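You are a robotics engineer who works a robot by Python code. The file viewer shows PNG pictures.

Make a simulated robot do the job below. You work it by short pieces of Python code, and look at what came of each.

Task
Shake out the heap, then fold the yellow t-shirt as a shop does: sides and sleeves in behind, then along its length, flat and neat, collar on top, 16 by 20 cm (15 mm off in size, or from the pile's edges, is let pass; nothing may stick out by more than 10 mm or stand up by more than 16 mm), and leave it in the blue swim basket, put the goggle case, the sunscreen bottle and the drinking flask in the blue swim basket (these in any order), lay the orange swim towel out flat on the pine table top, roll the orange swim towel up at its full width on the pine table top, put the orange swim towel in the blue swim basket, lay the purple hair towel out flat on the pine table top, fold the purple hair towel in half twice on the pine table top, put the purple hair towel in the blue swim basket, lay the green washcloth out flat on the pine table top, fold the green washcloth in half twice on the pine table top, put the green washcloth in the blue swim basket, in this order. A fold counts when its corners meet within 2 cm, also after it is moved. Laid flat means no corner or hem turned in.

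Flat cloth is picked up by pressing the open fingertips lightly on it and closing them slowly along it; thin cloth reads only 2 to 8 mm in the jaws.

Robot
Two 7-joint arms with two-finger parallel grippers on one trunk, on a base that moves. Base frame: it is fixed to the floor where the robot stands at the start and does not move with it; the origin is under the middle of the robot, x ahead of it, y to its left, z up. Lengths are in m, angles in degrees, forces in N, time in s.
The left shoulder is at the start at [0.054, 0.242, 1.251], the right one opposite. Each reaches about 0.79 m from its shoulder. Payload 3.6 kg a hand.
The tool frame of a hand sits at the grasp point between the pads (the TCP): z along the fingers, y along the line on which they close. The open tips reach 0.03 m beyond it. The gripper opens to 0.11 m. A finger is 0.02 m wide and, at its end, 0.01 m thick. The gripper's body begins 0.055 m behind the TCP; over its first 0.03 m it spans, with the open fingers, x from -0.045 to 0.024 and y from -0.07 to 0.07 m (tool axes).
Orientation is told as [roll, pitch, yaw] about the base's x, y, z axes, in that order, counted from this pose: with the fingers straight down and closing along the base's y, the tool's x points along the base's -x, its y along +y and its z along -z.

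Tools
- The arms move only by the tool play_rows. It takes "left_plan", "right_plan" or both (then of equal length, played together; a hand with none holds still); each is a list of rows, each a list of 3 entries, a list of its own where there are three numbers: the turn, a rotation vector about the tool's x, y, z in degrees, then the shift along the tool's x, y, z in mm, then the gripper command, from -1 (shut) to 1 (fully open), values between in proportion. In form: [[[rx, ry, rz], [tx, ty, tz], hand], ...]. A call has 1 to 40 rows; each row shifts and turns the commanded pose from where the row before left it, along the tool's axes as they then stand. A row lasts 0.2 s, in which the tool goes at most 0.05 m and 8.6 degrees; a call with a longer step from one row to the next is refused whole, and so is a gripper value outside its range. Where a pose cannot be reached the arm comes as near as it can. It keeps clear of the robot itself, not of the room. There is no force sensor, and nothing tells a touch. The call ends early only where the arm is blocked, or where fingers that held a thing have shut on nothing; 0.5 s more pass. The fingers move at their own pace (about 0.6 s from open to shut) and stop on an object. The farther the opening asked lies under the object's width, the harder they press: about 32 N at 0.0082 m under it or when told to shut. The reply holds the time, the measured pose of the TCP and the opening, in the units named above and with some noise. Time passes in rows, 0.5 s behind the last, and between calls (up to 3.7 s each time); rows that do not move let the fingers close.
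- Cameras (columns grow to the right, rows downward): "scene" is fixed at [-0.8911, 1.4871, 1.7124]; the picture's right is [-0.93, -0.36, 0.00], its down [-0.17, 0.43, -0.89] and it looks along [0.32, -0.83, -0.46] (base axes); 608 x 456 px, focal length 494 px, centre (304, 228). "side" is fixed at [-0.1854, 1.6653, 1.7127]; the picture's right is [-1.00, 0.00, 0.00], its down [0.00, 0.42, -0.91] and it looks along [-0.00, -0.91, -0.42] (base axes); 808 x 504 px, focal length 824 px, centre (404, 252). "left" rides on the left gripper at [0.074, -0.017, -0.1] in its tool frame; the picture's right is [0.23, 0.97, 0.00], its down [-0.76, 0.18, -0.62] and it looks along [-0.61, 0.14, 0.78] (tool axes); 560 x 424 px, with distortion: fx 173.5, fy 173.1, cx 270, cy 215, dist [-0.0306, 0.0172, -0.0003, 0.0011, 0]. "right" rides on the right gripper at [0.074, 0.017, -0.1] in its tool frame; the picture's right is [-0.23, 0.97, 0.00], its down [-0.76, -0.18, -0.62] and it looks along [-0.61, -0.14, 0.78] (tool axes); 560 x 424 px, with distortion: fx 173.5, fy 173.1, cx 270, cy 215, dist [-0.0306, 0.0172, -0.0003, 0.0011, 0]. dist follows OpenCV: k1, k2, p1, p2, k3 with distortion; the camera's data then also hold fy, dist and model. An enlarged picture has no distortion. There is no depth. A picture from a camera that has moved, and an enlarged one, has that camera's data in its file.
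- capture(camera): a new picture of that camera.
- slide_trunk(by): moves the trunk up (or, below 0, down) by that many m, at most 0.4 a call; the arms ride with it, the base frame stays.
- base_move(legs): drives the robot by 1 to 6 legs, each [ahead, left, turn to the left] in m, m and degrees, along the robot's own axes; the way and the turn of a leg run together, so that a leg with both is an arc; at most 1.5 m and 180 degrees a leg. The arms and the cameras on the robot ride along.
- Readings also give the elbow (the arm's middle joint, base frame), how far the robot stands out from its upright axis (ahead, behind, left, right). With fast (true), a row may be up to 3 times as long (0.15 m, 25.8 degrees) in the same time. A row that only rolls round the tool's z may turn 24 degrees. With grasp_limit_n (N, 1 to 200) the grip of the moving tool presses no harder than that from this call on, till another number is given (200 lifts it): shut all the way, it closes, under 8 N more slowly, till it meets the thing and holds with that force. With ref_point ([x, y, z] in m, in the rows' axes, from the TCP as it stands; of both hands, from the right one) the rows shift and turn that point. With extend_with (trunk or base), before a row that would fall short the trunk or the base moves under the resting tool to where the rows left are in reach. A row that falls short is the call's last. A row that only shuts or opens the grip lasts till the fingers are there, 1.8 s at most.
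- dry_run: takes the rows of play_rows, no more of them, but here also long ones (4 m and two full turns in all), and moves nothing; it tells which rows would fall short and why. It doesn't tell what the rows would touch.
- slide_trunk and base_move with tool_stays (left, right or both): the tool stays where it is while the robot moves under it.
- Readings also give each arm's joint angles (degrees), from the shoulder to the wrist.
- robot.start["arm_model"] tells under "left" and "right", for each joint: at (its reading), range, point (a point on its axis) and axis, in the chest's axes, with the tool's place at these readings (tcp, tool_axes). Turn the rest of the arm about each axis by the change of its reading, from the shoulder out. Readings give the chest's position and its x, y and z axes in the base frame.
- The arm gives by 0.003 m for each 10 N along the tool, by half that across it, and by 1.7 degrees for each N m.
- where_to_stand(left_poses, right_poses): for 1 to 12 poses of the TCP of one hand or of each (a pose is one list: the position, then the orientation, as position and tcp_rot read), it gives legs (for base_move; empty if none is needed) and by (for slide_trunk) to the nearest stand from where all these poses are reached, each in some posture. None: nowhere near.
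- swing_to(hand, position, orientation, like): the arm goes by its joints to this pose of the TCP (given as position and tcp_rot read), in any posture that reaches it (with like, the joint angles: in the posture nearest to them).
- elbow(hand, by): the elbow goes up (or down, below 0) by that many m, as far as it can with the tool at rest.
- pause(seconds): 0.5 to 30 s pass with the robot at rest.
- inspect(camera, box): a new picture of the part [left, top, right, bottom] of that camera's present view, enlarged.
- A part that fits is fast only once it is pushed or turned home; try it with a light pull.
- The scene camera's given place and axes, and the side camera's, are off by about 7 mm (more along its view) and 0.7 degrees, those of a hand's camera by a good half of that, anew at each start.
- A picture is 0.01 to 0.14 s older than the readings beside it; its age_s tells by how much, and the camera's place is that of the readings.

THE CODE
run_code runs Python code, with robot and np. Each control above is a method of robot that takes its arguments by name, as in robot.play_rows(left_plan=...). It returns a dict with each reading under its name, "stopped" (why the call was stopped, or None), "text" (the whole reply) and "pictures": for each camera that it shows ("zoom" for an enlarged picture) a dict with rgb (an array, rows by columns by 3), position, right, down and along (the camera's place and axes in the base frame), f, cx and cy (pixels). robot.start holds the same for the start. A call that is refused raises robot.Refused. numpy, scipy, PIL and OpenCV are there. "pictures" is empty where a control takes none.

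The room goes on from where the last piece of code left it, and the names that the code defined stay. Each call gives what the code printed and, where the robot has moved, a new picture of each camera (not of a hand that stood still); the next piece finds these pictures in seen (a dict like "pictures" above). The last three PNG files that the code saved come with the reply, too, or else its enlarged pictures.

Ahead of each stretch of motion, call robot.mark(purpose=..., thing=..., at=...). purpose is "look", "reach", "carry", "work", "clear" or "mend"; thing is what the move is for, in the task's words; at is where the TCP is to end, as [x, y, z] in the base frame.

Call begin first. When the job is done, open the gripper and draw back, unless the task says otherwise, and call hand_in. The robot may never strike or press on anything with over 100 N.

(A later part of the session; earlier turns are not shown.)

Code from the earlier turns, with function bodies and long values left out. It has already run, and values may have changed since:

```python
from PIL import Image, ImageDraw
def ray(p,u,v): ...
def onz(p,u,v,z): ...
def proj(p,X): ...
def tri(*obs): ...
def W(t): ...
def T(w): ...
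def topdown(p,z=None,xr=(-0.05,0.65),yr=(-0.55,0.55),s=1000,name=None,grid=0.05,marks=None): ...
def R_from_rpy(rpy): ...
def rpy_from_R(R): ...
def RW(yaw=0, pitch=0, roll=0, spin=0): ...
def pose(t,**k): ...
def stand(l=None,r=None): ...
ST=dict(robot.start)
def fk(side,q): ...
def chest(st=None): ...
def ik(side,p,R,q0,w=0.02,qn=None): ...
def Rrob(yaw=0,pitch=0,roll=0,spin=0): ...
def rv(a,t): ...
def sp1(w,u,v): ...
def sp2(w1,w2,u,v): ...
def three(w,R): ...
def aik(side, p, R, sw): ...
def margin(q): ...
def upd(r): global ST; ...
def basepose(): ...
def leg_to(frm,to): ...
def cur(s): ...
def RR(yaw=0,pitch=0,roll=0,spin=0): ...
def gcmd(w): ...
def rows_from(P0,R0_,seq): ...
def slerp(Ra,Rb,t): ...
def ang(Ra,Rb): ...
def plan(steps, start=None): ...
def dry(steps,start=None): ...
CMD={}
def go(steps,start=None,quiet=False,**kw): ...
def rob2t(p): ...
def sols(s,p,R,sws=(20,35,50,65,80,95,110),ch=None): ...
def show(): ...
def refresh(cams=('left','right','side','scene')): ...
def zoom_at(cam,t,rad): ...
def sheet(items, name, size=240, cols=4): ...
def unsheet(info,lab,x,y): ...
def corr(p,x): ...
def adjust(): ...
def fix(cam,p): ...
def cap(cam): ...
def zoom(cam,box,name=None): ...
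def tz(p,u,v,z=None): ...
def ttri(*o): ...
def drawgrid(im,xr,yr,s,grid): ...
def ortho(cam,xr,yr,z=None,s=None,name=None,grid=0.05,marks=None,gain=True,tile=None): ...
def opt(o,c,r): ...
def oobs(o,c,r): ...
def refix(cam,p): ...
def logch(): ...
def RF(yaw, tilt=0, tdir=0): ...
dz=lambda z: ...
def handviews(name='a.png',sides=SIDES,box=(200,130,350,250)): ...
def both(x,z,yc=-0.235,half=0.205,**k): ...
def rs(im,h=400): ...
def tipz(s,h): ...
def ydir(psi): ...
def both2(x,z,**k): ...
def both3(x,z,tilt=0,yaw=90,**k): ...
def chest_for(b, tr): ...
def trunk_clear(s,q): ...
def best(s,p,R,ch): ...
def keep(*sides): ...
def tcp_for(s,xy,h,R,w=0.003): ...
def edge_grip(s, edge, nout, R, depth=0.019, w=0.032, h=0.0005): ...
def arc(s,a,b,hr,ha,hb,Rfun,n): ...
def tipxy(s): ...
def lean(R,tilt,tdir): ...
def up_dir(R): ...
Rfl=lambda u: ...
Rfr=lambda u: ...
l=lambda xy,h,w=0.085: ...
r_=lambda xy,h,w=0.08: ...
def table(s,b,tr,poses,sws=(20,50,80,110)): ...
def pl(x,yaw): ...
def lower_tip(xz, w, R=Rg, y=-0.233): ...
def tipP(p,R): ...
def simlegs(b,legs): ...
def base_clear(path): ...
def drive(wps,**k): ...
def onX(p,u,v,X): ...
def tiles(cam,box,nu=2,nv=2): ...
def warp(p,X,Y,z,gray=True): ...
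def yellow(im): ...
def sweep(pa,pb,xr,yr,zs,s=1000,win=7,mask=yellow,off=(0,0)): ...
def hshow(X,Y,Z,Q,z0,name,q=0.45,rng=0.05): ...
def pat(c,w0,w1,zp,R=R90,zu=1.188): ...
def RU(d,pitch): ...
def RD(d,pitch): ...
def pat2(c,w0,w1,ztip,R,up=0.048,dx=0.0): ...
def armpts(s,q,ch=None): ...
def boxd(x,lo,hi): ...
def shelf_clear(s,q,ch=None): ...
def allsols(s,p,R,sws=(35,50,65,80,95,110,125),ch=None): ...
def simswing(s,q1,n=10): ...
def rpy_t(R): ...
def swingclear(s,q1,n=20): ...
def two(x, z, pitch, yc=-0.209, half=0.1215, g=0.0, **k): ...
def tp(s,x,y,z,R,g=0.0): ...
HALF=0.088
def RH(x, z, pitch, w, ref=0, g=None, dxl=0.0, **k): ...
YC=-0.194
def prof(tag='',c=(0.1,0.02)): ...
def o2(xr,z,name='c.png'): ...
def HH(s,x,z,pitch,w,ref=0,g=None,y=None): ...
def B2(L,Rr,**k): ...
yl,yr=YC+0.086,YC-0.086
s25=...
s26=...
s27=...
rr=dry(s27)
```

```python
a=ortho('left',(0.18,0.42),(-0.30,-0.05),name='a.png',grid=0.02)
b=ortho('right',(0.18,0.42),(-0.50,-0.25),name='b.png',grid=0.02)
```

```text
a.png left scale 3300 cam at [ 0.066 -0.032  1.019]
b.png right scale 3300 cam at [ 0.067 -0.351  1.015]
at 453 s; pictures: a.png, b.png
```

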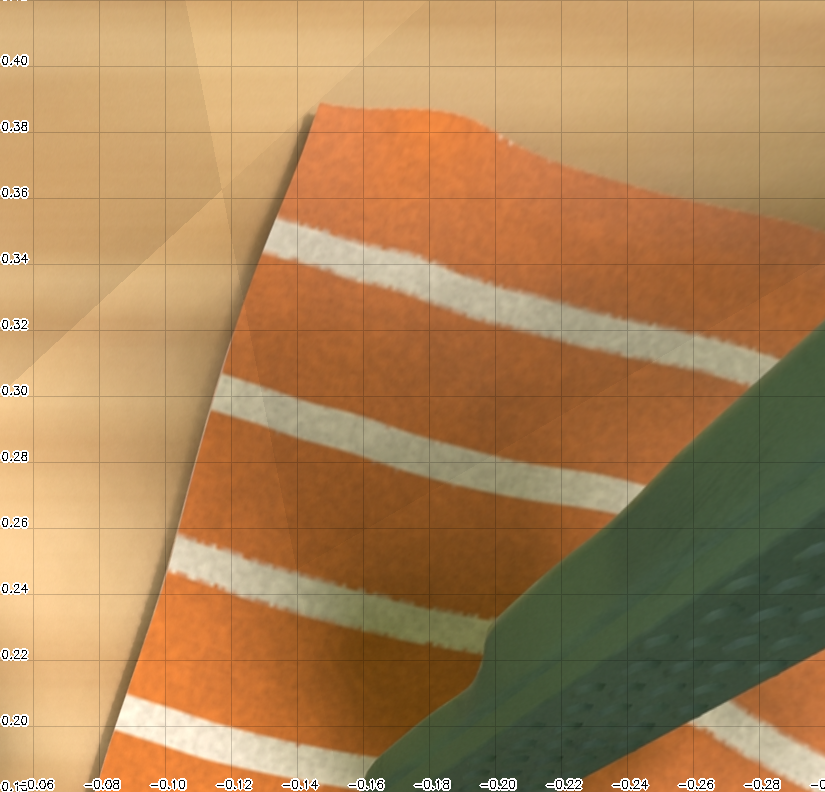

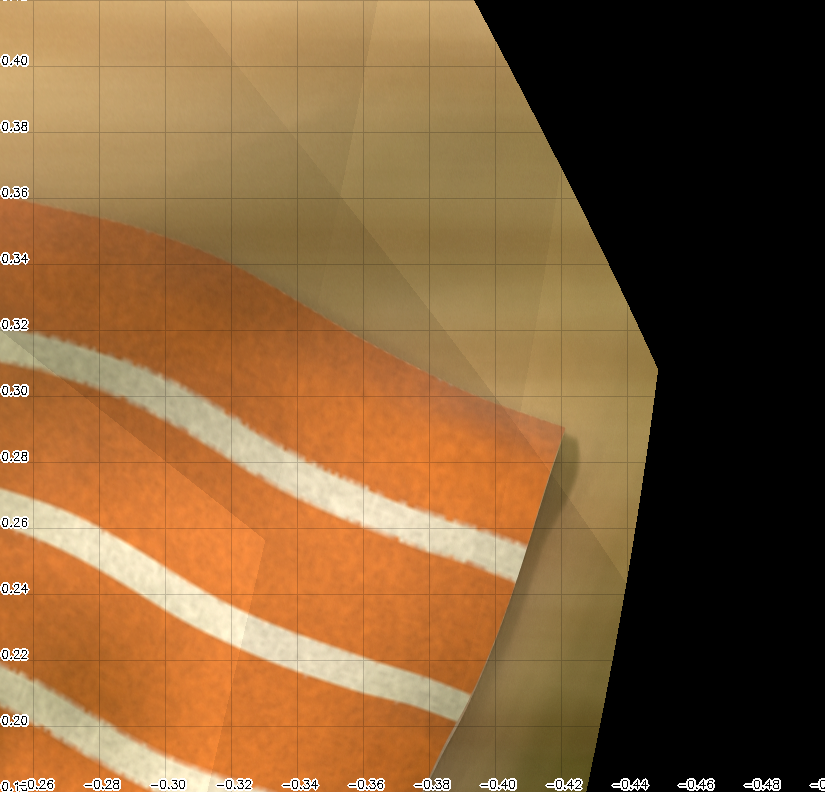

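```python
n_=(0.945,-0.326);RLg=RF(-109,3,-19);RRg=RF(71)
lo,lc=edge_grip('left',(0.381,-0.167),n_,RLg,depth=0.039,w=0.05,h=0.0005)
ro,rc=edge_grip('right',(0.295,-0.402),n_,RRg,depth=0.039,w=0.05,h=0.0008)
robot.mark(purpose='mend',thing='orange swim towel',at=W(rc).tolist())
s28=[dict(left=(lo+[-0.02,0.005,0.035],RLg,0.05),right=(ro+[-0.02,0.005,0.035],RRg,0.05),v=0.045),dict(left=(lo+dz(0.012),RLg,0.05),right=(ro+dz(0.012),RRg,0.05),n=2),dict(left=(lo,RLg,0.05),right=(ro,RRg,0.05),n=2)]
s29=[dict(left=(lc,RLg,0.0),right=(rc,RRg,0.0),n=8,slow=True),dict(left=(lc+dz(0.002),RLg,0.0),right=(rc+dz(0.002),RRg,0.0),n=2)]
s30=[dict(left=tp('left',0.31,-0.13,0.84,RF(-102,8,0)),right=tp('right',0.25,-0.365,0.84,RF(78,6,0)),v=0.025),
     dict(left=tp('left',0.19,-0.08,1.0,RF(-92,15,0)),right=tp('right',0.18,-0.325,1.0,RF(88,15,0)),v=0.035),
     dict(left=tp('left',0.10,-0.072,1.17,RF(-90,15,0)),right=tp('right',0.10,-0.32,1.17,RF(90,15,0)),v=0.03)]
rr=dry(s28+s29+s30)
```

```text
dry(38 rows): every row is in reach
at 453 s; pictures: scene, side
```

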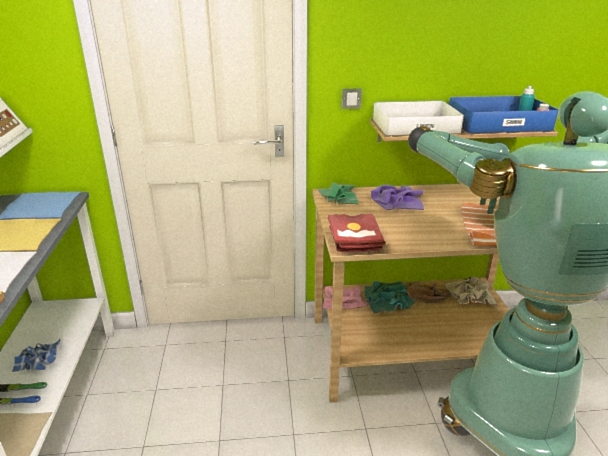

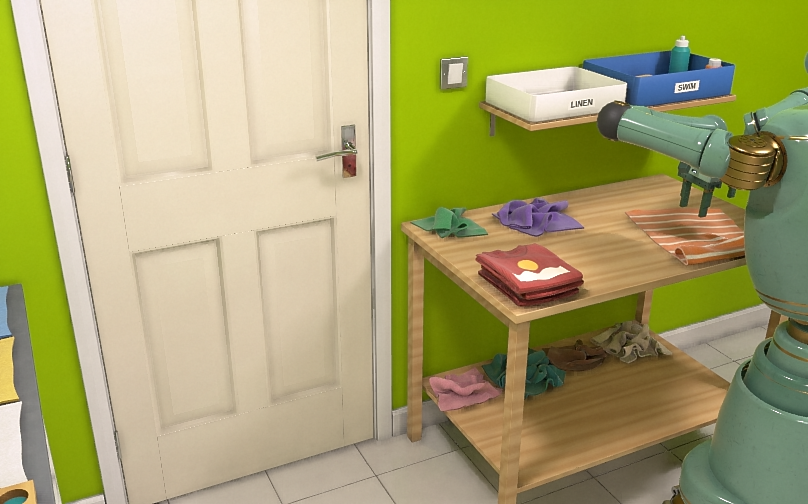

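```python
RLg=RF(-109)
lo,lc=edge_grip('left',(0.381,-0.167),n_,RLg,depth=0.039,w=0.05,h=0.0003)
s28=[dict(left=(lo+[-0.02,0.005,0.035],RLg,0.05),right=(ro+[-0.02,0.005,0.035],RRg,0.05),v=0.045),dict(left=(lo+dz(0.012),RLg,0.05),right=(ro+dz(0.012),RRg,0.05),n=2),dict(left=(lo,RLg,0.05),right=(ro,RRg,0.05),n=2)]
s29=[dict(left=(lc,RLg,0.0),right=(rc,RRg,0.0),n=8,slow=True),dict(left=(lc+dz(0.002),RLg,0.0),right=(rc+dz(0.002),RRg,0.0),n=2)]
rr=dry(s28+s29+s30)
if 'every row' in rr['text']:
    go(s28);go(s29,start=keep());refresh(('left','right'));handviews('c.png')
    if min(ST['left_gripper_width'],ST['right_gripper_width'])>0.0035:
        go(s30[:1],start=keep());
        if min(ST['left_gripper_width'],ST['right_gripper_width'])>0.0033:
            go(s30[1:],start=keep());show();refresh()
            ps=zoom_at('side',[0.06,-0.15,0.9],0.28);Image.fromarray(ps['rgb']).save('b.png')
```

```text
dry(38 rows): every row is in reach
left err mm [-0.5  1.4  2.1] deg 0.2 w 0.0493
right err mm [ 0.2 -0.1  1.7] deg 0.3 w 0.05
left err mm [0.9 0.4 0.9] deg 0.4 w 0.0083
right err mm [ 1.2 -0.3  0.6] deg 0.2 w 0.0072
left err mm [-0.2  0.7 -0.3] deg 0.2 w 0.0068
right err mm [ 0.6 -0.2 -0.5] deg 0.4 w 0.0068
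left err mm [ 1.2  0.1 -0.7] deg 0.1 w 0.0068
right err mm [ 2.3  2.  -0.1] deg 0.5 w 0.0043
t 462.3 base [-0.2683 -0.2     0.05  ] chest [-0.1987 -0.1971  1.1372] pitch 11.3 [-0.25, 0.513]
left [ 0.0934 -0.0719  1.2017] z [ 0.26 -0.   -0.97] y [0.97 0.   0.26] w 0.0068 q [ 152.   37.  -92.  119.  162. -114.   30.] elb [-0.01  0.21  1.34]
right [ 0.0945 -0.318   1.1969] z [ 0.25 -0.   -0.97] y [-0.97 -0.01 -0.25] w 0.0043 q [ 147.   36.  -88.  119.  161. -117.   34.] elb [ 0.01 -0.6   1.33]
at 463 s; pictures: scene, right, left, side, c.png, b.png
```

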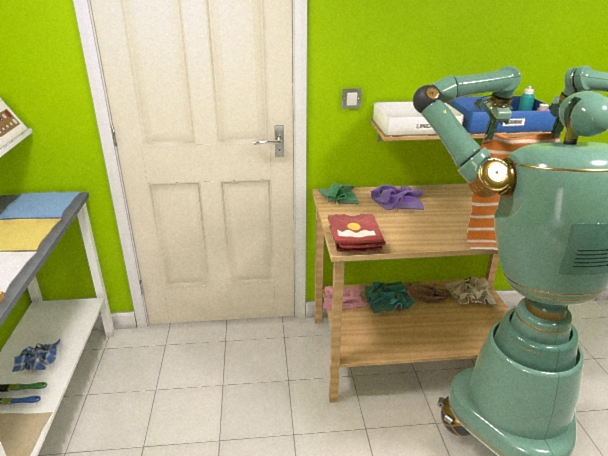

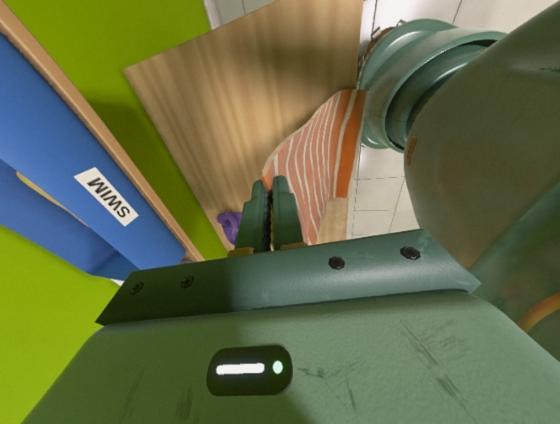

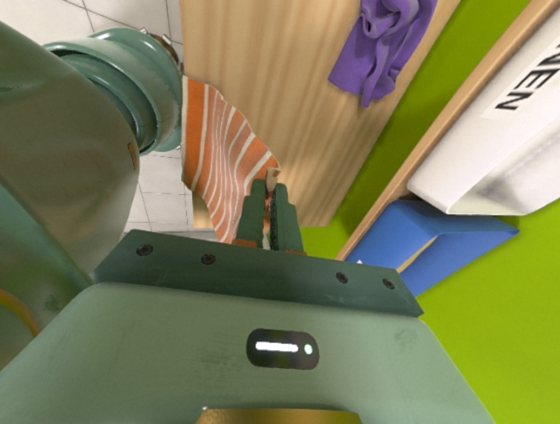

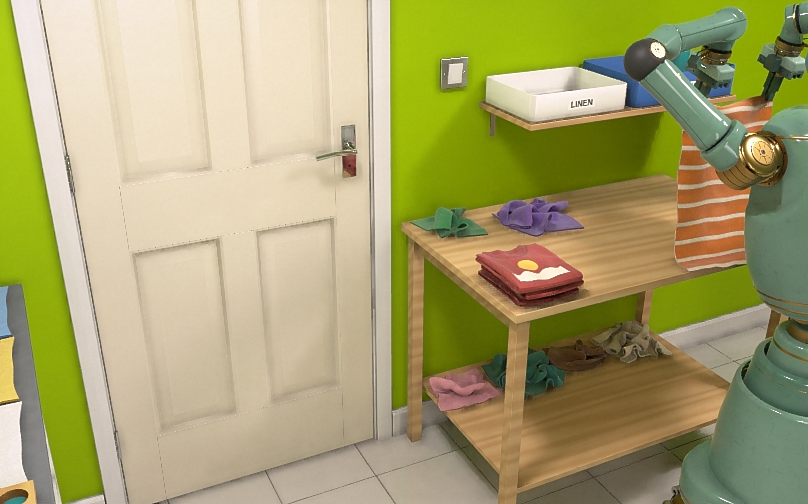

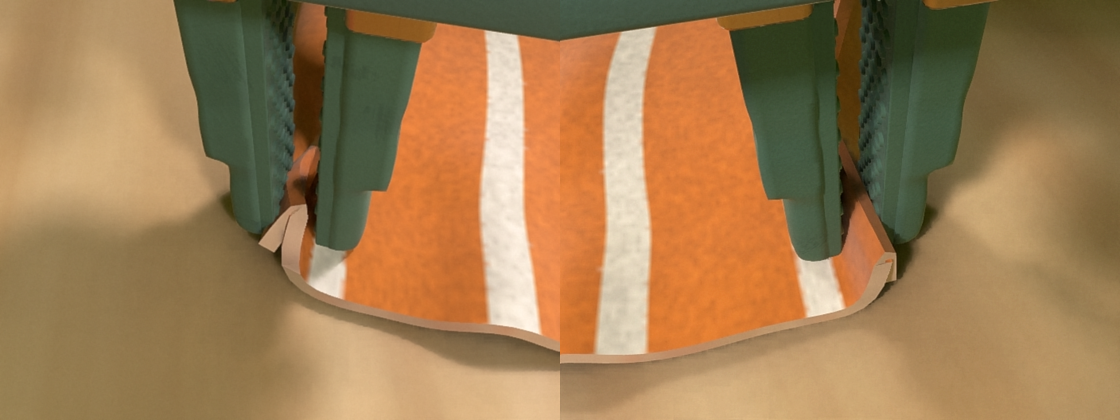

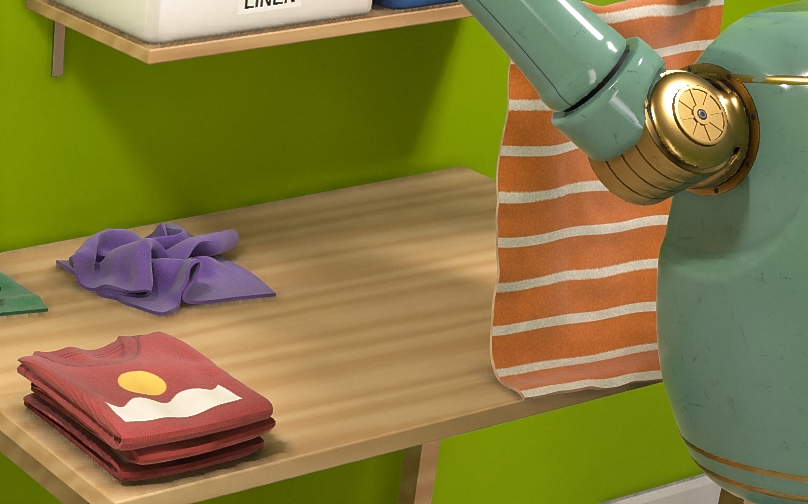

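```python
def both_tp(x,z,p,**k): return dict(left=tp('left',x,-0.072,z,RF(-90,p,0)),right=tp('right',x,-0.32,z,RF(90,p,0)),**k)
s31=[both_tp(0.21,1.07,26,v=0.03),both_tp(0.33,0.93,34,v=0.03),both_tp(0.43,0.83,38,v=0.028),both_tp(0.502,0.787,40,v=0.018)]
rr=dry(s31)
if 'every row' in rr['text']:
    go(s31);refresh()
    ds=ortho('side',(-0.04,0.58),(-0.42,0.0),name='a.png',grid=0.02)
```

```text
dry(23 rows): every row is in reach
left err mm [-1.2  1.6  0. ] deg 0.2 w 0.0068
right err mm [ 0.1 -1.3  1.1] deg 0.1 w 0.0043
a.png side scale 1200 cam at [-1.401  1.478  1.715]
at 470 s; pictures: scene, right, left, side, a.png
```

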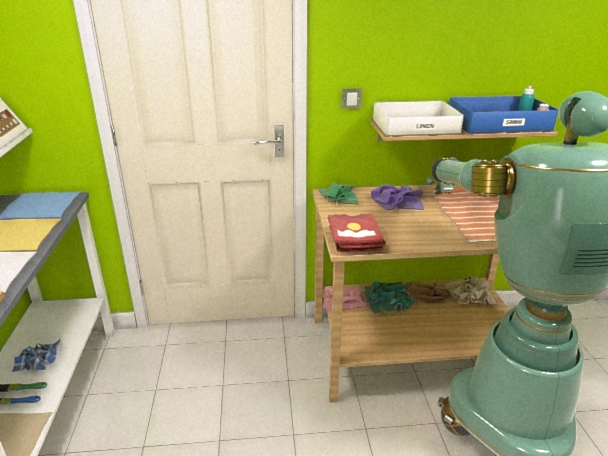

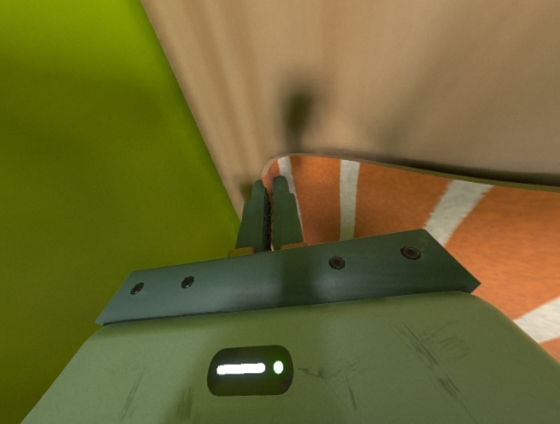

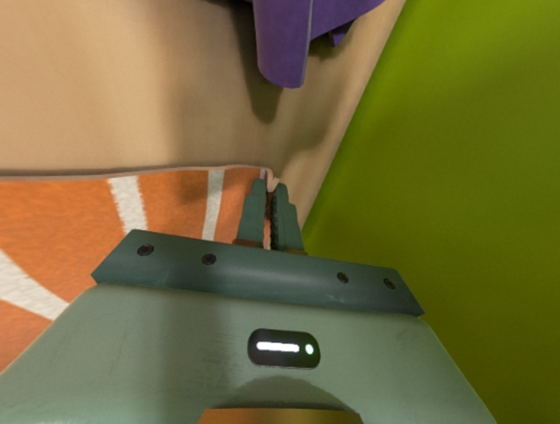

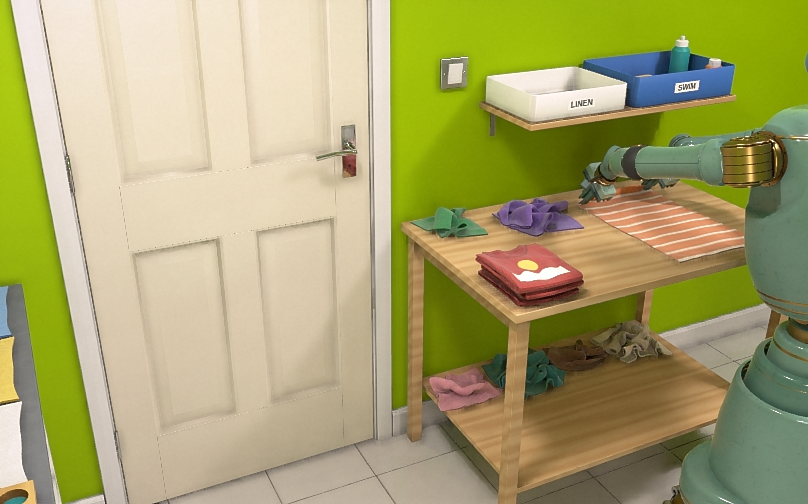

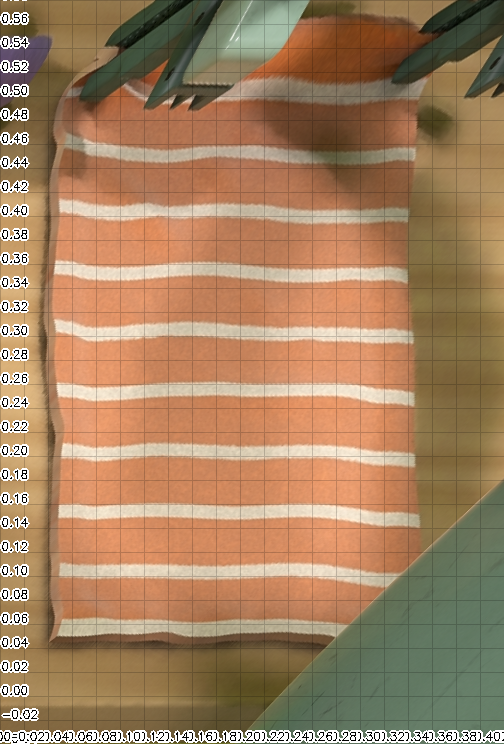

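```python
robot.mark(purpose='clear',thing='orange swim towel',at=W([0.21,-0.29,0.89]).tolist())
(pl0,Rl0),(pr0,Rr0)=CMD['left'],CMD['right']
ul=up_dir(Rl0);ur=up_dir(Rr0);YC=-0.188;HALF=0.092
s32=[dict(left=(pl0+ul*0.02+[0.003,0,0],Rl0,0.046),right=(pr0+ur*0.02+[0.003,0,0],Rr0,0.046),n=4,slow=True),
     dict(left=(pl0+ul*0.02+[0.0,0,0.035],Rl0,0.046),right=(pr0+ur*0.02+[0.0,0,0.035],Rr0,0.046),n=2),
     RH(0.205,0.075,0,0.07,v=0.045)]
go(s32,start=keep())
robot.mark(purpose='reach',thing='orange swim towel',at=W([0.08,YC-HALF,0.80]).tolist())
r=drive([[-0.388,-0.195,0]])
ps=prof(c=(0.3,0.0));o2((0.0,0.2),0.004)
ds=ortho('side',(-0.04,0.58),(-0.42,0.0),name='a.png',grid=0.02)
```

```text
left err mm [-1.2  1.4  0.2] deg 0.5 w 0.0706
right err mm [ 0.3 -1.   0.7] deg 0.6 w 0.0702
clearance 0.047
t 474.3 base [-0.3921 -0.1903 -0.15  ] chest [-0.3211 -0.1914  1.1368] pitch 11.3 [-0.25, 0.513]
left [ 0.0823 -0.0895  0.8802] z [-0.    0.01 -1.  ] y [1. 0. 0.] w 0.0706 q [ 100.   29. -100.  105.  115.  -96.   15.] elb [-0.01  0.18  1.12]
right [ 0.0832 -0.2758  0.8747] z [ 0.01 -0.   -1.  ] y [-1.    0.01 -0.01] w 0.0702 q [  95.   26.  -95.  103.  114. -101.   18.] elb [-0.01 -0.55  1.1 ]
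None left scale 3000 cam at [ 0.065 -0.014  0.976]
None right scale 3000 cam at [ 0.068 -0.346  0.972]
a.png side scale 1200 cam at [-1.401  1.478  1.715]
at 474 s; pictures: scene, right, left, side, b.png, c.png, a.png
```

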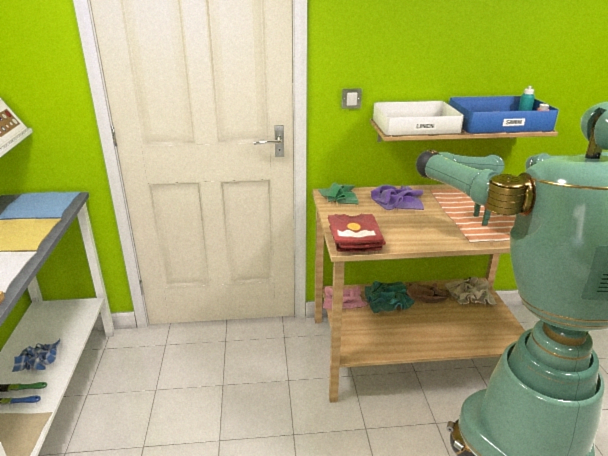

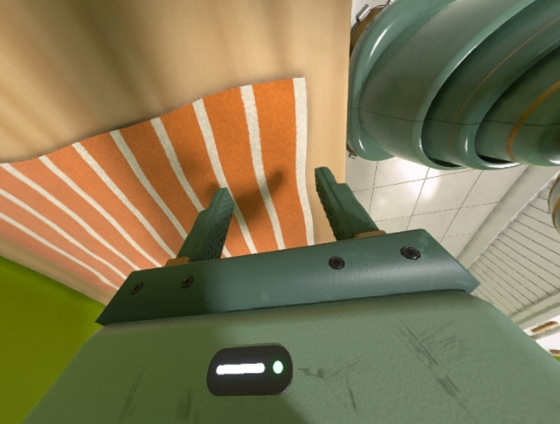

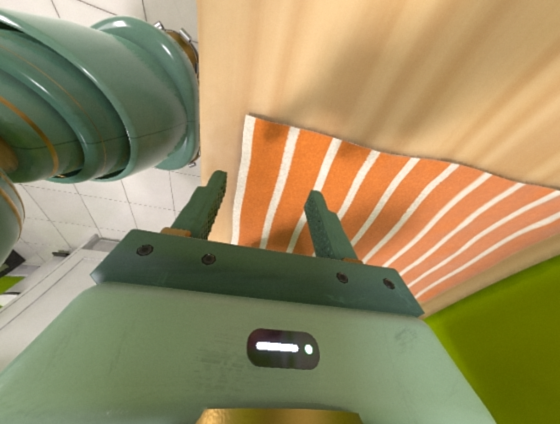

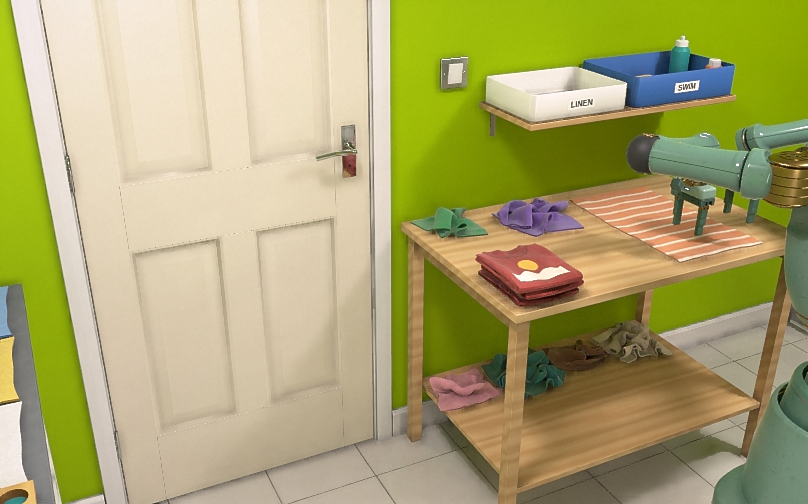

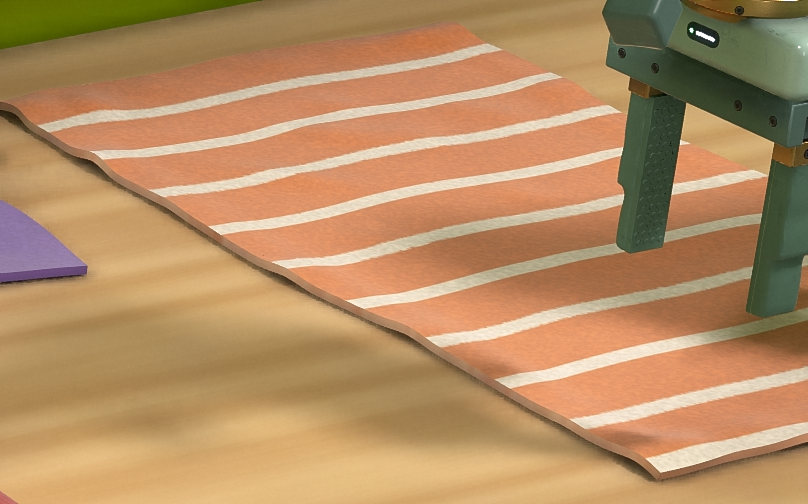

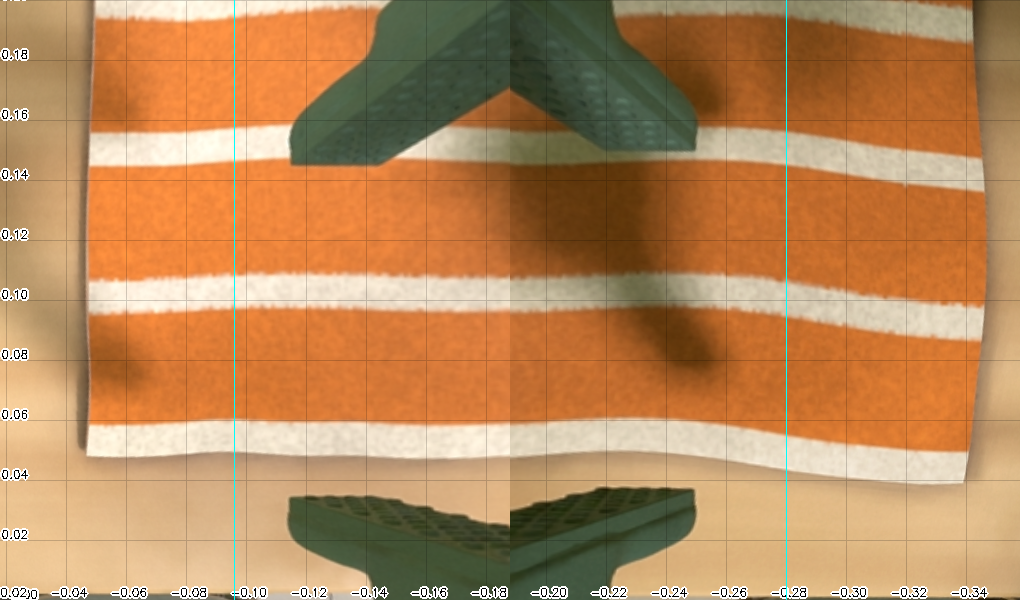

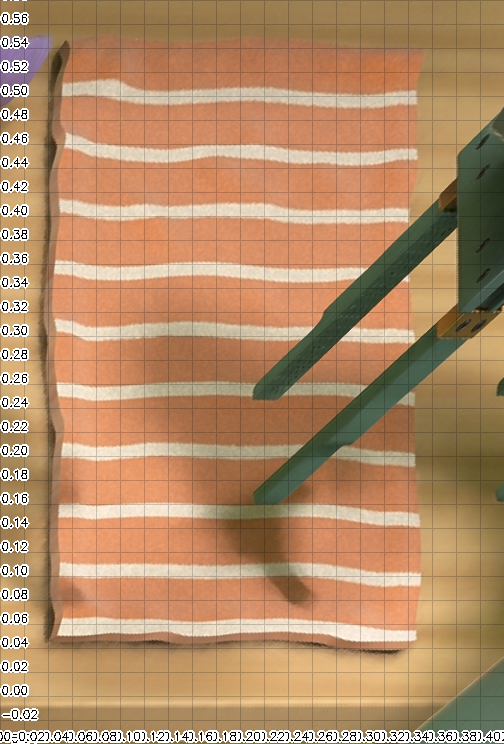

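```python
YC=-0.196;HALF=0.092
robot.mark(purpose='work',thing='orange swim towel',at=W([0.09,YC-HALF,0.80]).tolist())
D_=0.003
go([RH(0.108,0.02,0,0.072,ref=1,dxl=D_,v=0.03),RH(0.108,0.0008,0,0.072,ref=1,dxl=D_,v=0.01)])
go([RH(0.108,0.0008,0,0.006,ref=1,g=0.0,dxl=D_,n=9,slow=True),RH(0.108,0.004,3,0.006,ref=1,g=0.0,dxl=D_,n=2)],start=keep(),grasp_limit_n=15)
ps=prof(c=(0.1,0.02));Image.open('b.png').save('c.png')
s33=[RH(0.106,0.008,25,0.006,ref=-1,g=0.0,dxl=0.002,n=3),RH(0.106,0.0105,52,0.006,ref=-1,g=0.0,dxl=0.001,n=4)]
if min(ST['left_gripper_width'],ST['right_gripper_width'])>0.002:
    go(s33,start=keep());show()
    ps=prof(c=(0.1,0.02))
```

```text
left err mm [ 0.2 -0.3  1.4] deg 0.3 w 0.0702
right err mm [0.2 0.5 1.6] deg 0.3 w 0.0731
left err mm [ 1.2 -0.  -0.2] deg 0.2 w 0.0133
right err mm [ 0.5  0.5 -0.1] deg 0.2 w 0.0137
left err mm [ 0.4 -0.2 -0.6] deg 0.2 w 0.0126
right err mm [0.5 0.5 0.1] deg 0.2 w 0.0119
t 480.6 base [-0.3921 -0.1903 -0.15  ] chest [-0.3202 -0.1914  1.1369] pitch 11.3 [-0.25, 0.513]
left [ 0.0856 -0.1042  0.8051] z [ 0.79  0.   -0.61] y [0.61 0.   0.79] w 0.0126 q [  81.   26. -114.  120.   41. -108.   56.] elb [-0.03  0.16  1.02]
right [ 0.0837 -0.2875  0.8004] z [ 0.79  0.   -0.61] y [-0.61  0.   -0.79] w 0.0119 q [  74.   30. -107.  120.   36. -107.   48.] elb [-0.05 -0.57  1.  ]
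at 481 s; pictures: scene, right, left, side, c.png, a.png, b.png
```

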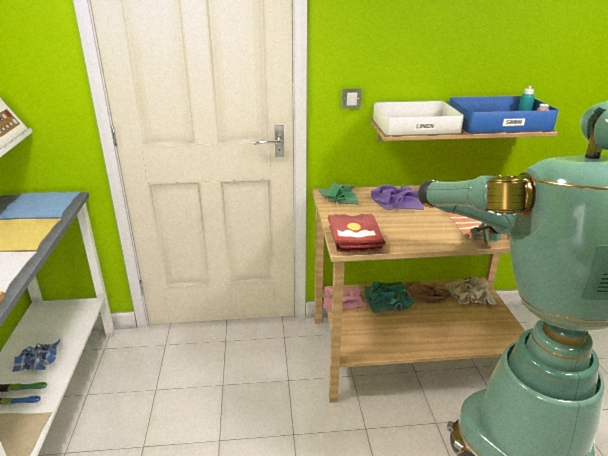

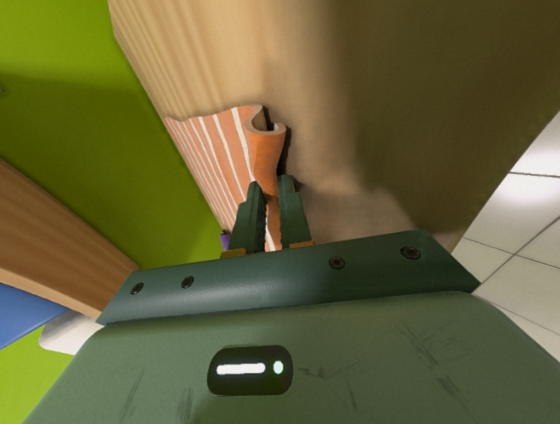

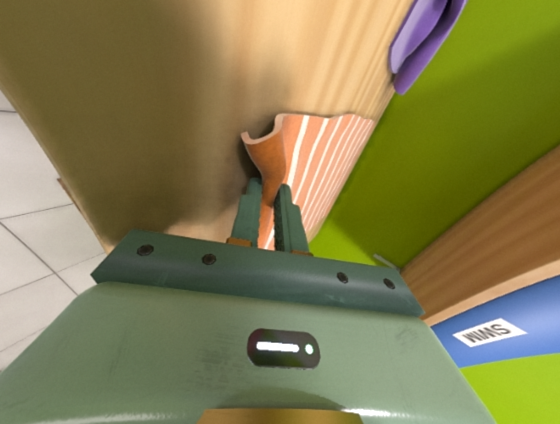

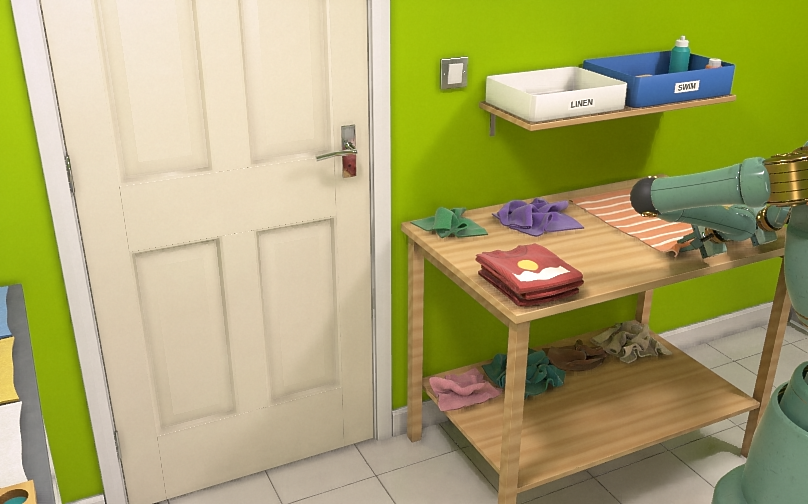

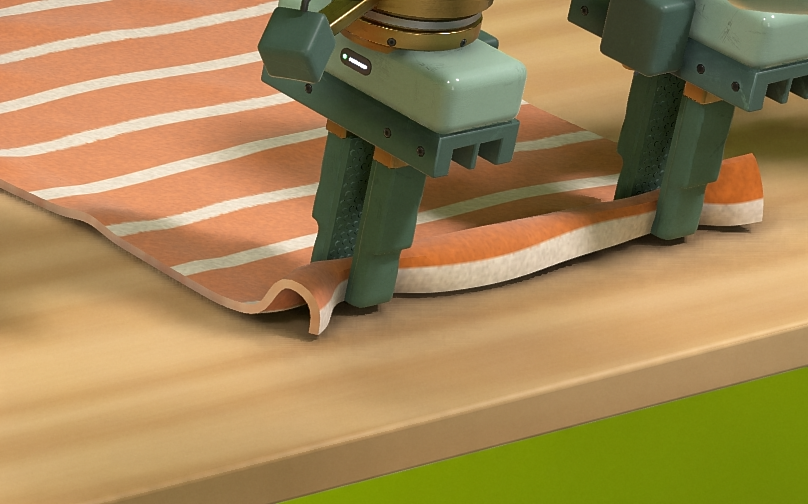

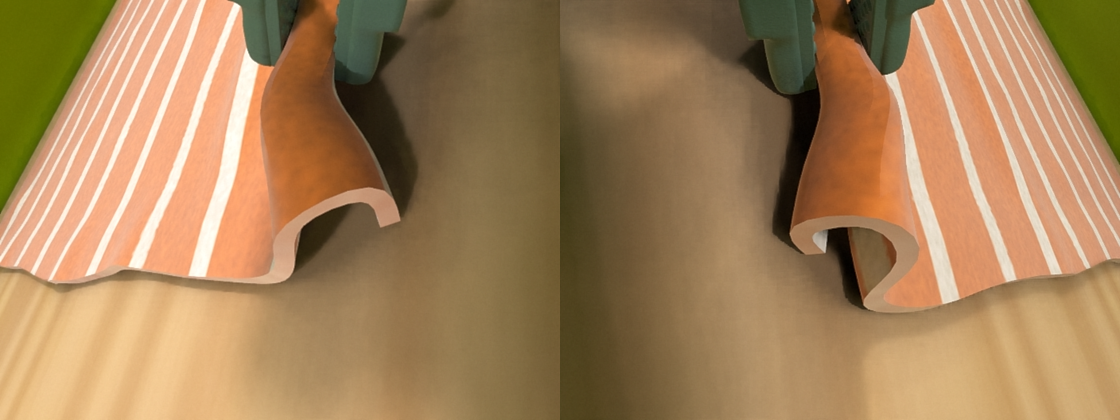

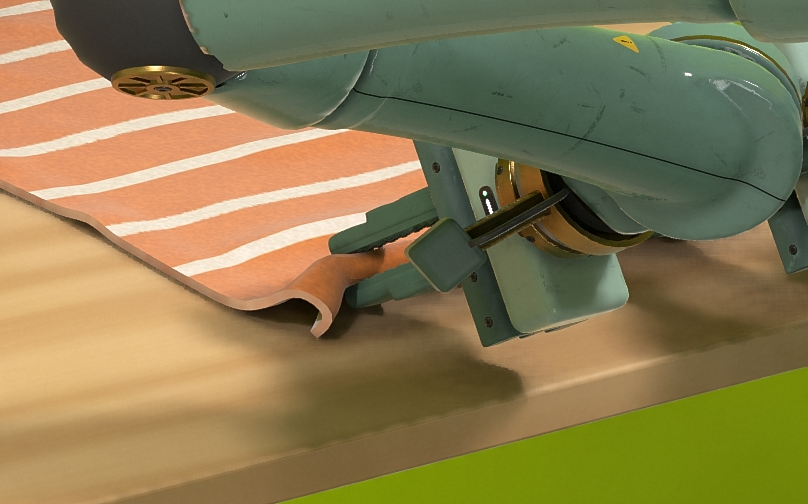

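```python
s34=[RH(0.104,0.0125,58,0.012,ref=-1,g=0.0,n=2),RH(0.078,0.0115,62,0.012,ref=-1,g=0.0,n=4)]
rr=dry(s34)
if 'every row' in rr['text']:
    go(s34,start=keep());show()
    ps=prof(c=(0.08,0.02))
```

```text
dry(6 rows): every row is in reach
left err mm [ 0.8 -0.4 -0.5] deg 0.3 w 0.0126
right err mm [ 1.1  0.7 -0.7] deg 0.2 w 0.0119
t 482.2 base [-0.3921 -0.1903 -0.15  ] chest [-0.32   -0.1914  1.1372] pitch 11.3 [-0.25, 0.513]
left [ 0.0551 -0.1044  0.8048] z [ 0.88  0.   -0.47] y [0.47 0.   0.88] w 0.0126 q [  74.   26. -116.  122.   32. -122.   64.] elb [-0.05  0.16  0.99]
right [ 0.0554 -0.2873  0.7992] z [ 0.88 -0.   -0.47] y [-0.47 -0.   -0.88] w 0.0119 q [  68.   29. -110.  122.   25. -118.   56.] elb [-0.07 -0.56  0.97]
at 482 s; pictures: scene, right, left, side, a.png, b.png
```

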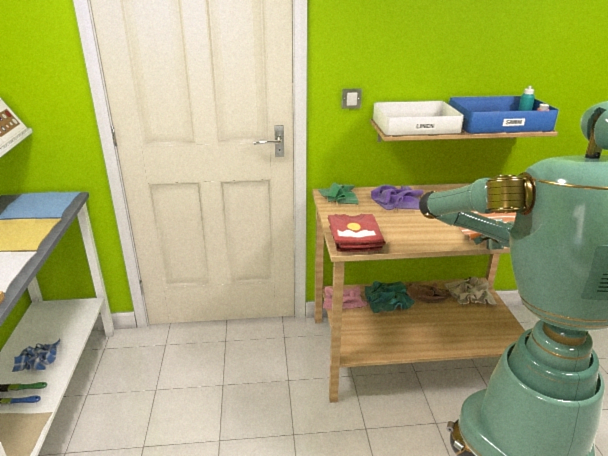

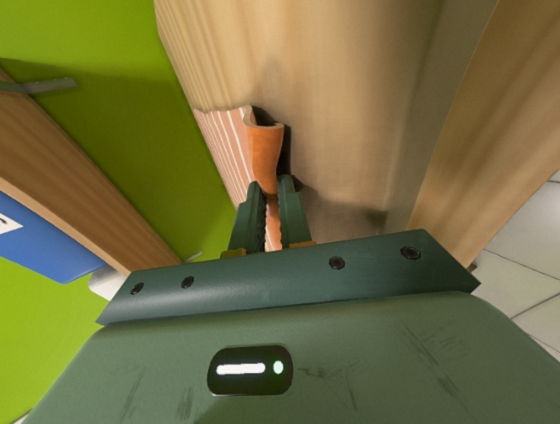

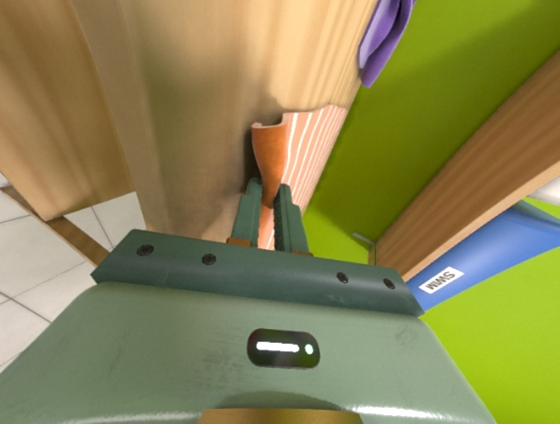

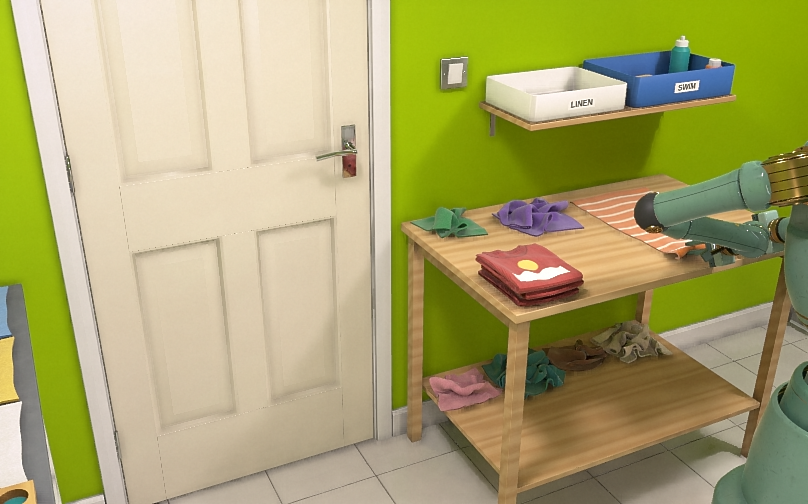

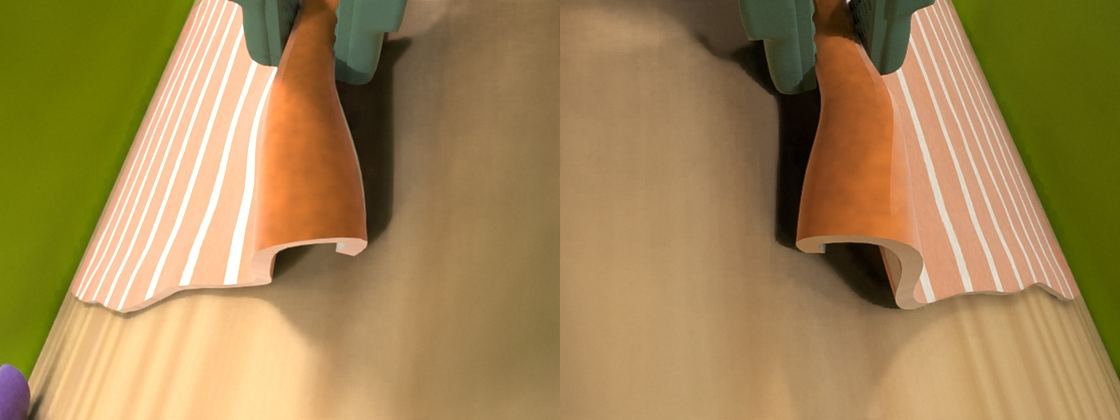

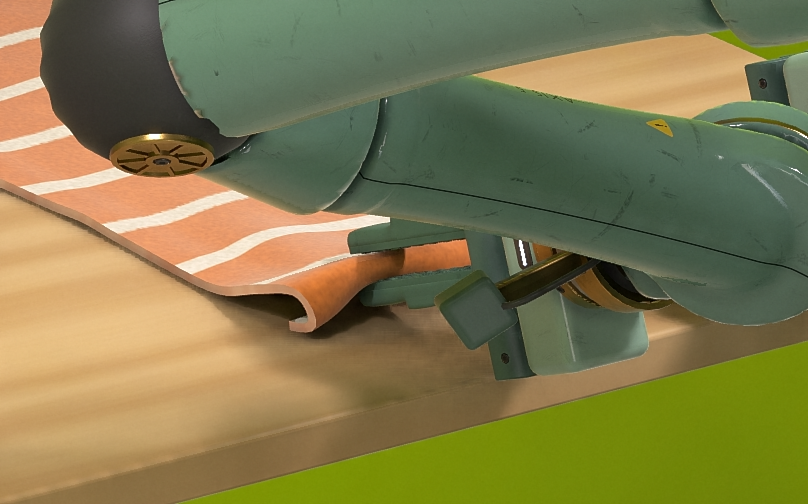

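```python
s35=[RH(0.074,0.0115,60,0.02,ref=-1,n=2),RH(0.052,0.010,50,0.022,ref=-1,n=2),RH(0.040,0.008,35,0.03,ref=-1,n=2),RH(0.038,0.03,12,0.06,ref=-1,n=3)]
go(s35,start=keep(),grasp_limit_n=200)
ps=prof(c=(0.08,0.02));o2((0.0,0.2),0.01)
```

```text
left err mm [ 0.9  0.2 -0.4] deg 0.1 w 0.0594
right err mm [ 0.7  0.4 -0.3] deg 0.3 w 0.0594
None left scale 3000 cam at [ 0.025 -0.028  0.93 ]
None right scale 3000 cam at [ 0.029 -0.358  0.927]
at 485 s; pictures: scene, right, left, side, a.png, b.png, c.png
```

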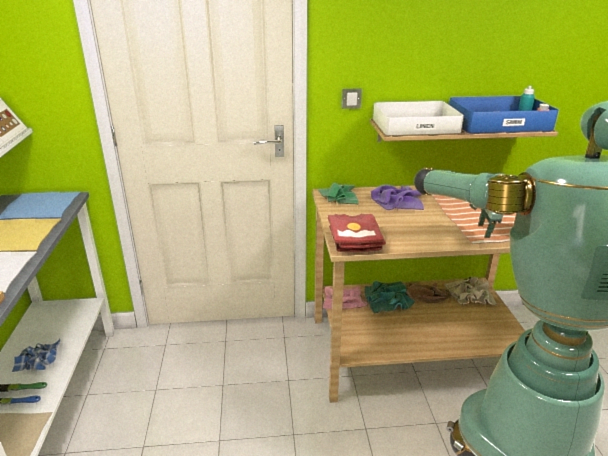

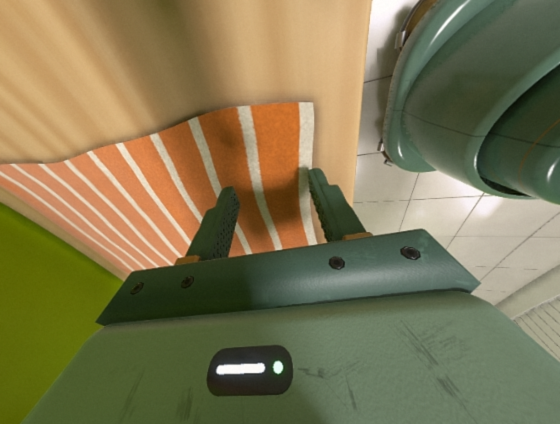

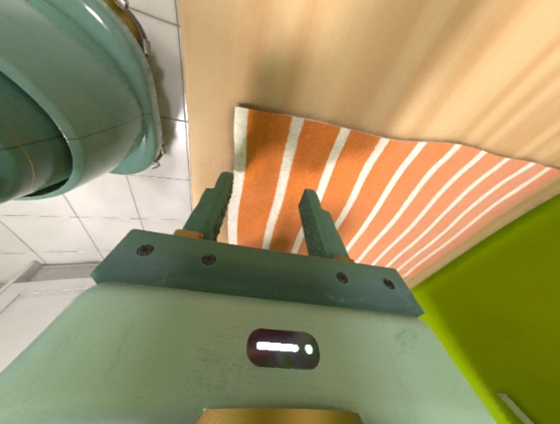

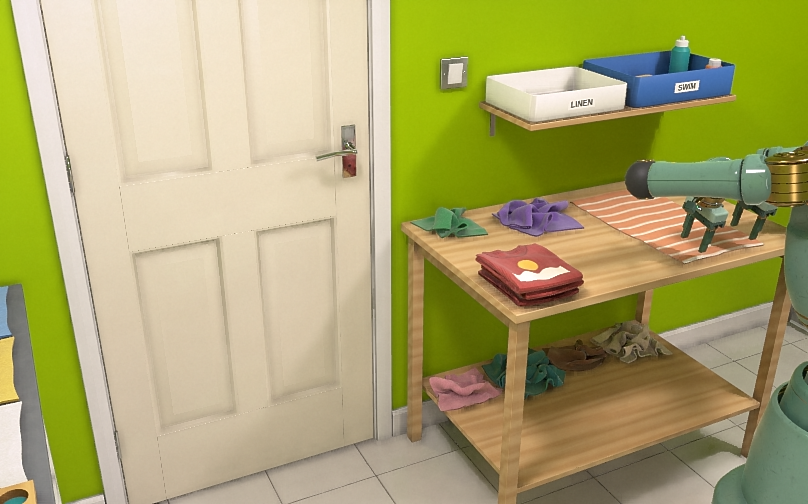

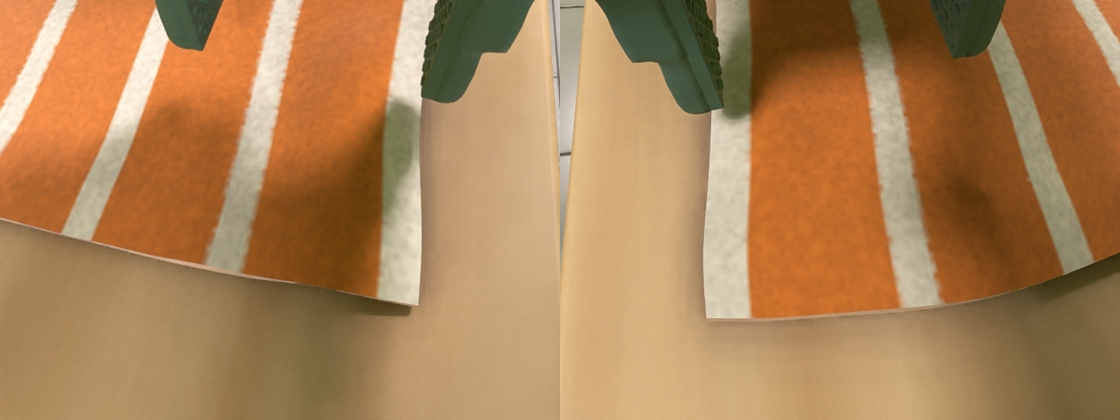

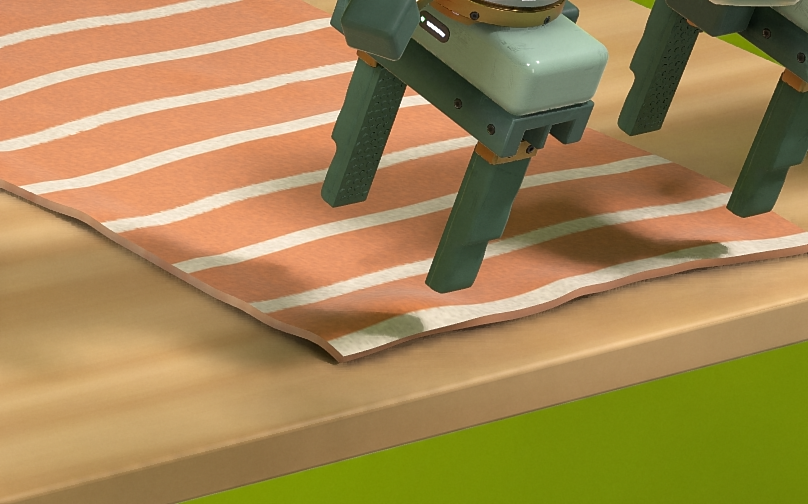

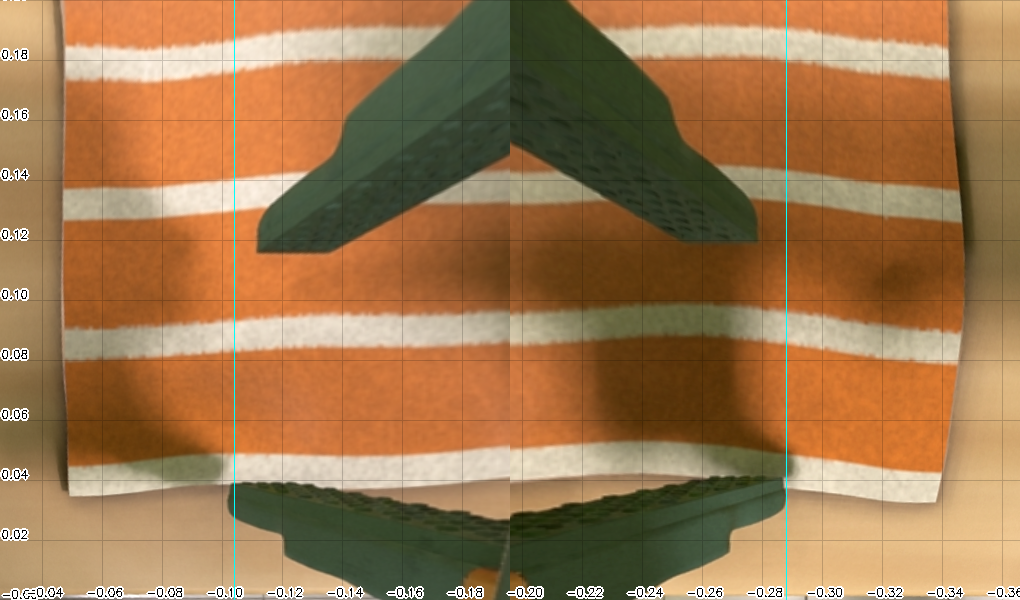

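```python
robot.mark(purpose='work',thing='orange swim towel',at=W([0.06,YC-0.103,0.80]).tolist())
HALF=0.103
r=upd(robot.base_move(legs=[leg_to(basepose(),[-0.28,-0.195,0])],tool_stays='both'));show()
refresh(('left','right'));o2((0.0,0.14),0.004)
```

```text
t 487.8 base [-0.2785 -0.1977 -0.05  ] chest [-0.2079 -0.196   1.137 ] pitch 11.3 [-0.25, 0.513]
left [ 0.0623 -0.1045  0.8393] z [ 0.21  0.   -0.98] y [0.98 0.   0.21] w 0.0594 q [  89.   29. -104.  136.   91. -107.   54.] elb [0.09 0.17 1.07]
right [ 0.0618 -0.2877  0.8338] z [ 0.21  0.   -0.98] y [-0.98 -0.   -0.21] w 0.0594 q [  82.   30.  -99.  135.   91. -113.   53.] elb [ 0.08 -0.57  1.04]
None left scale 3000 cam at [ 0.025 -0.029  0.929]
None right scale 3000 cam at [ 0.028 -0.358  0.926]
at 488 s; pictures: scene, side, c.png
```

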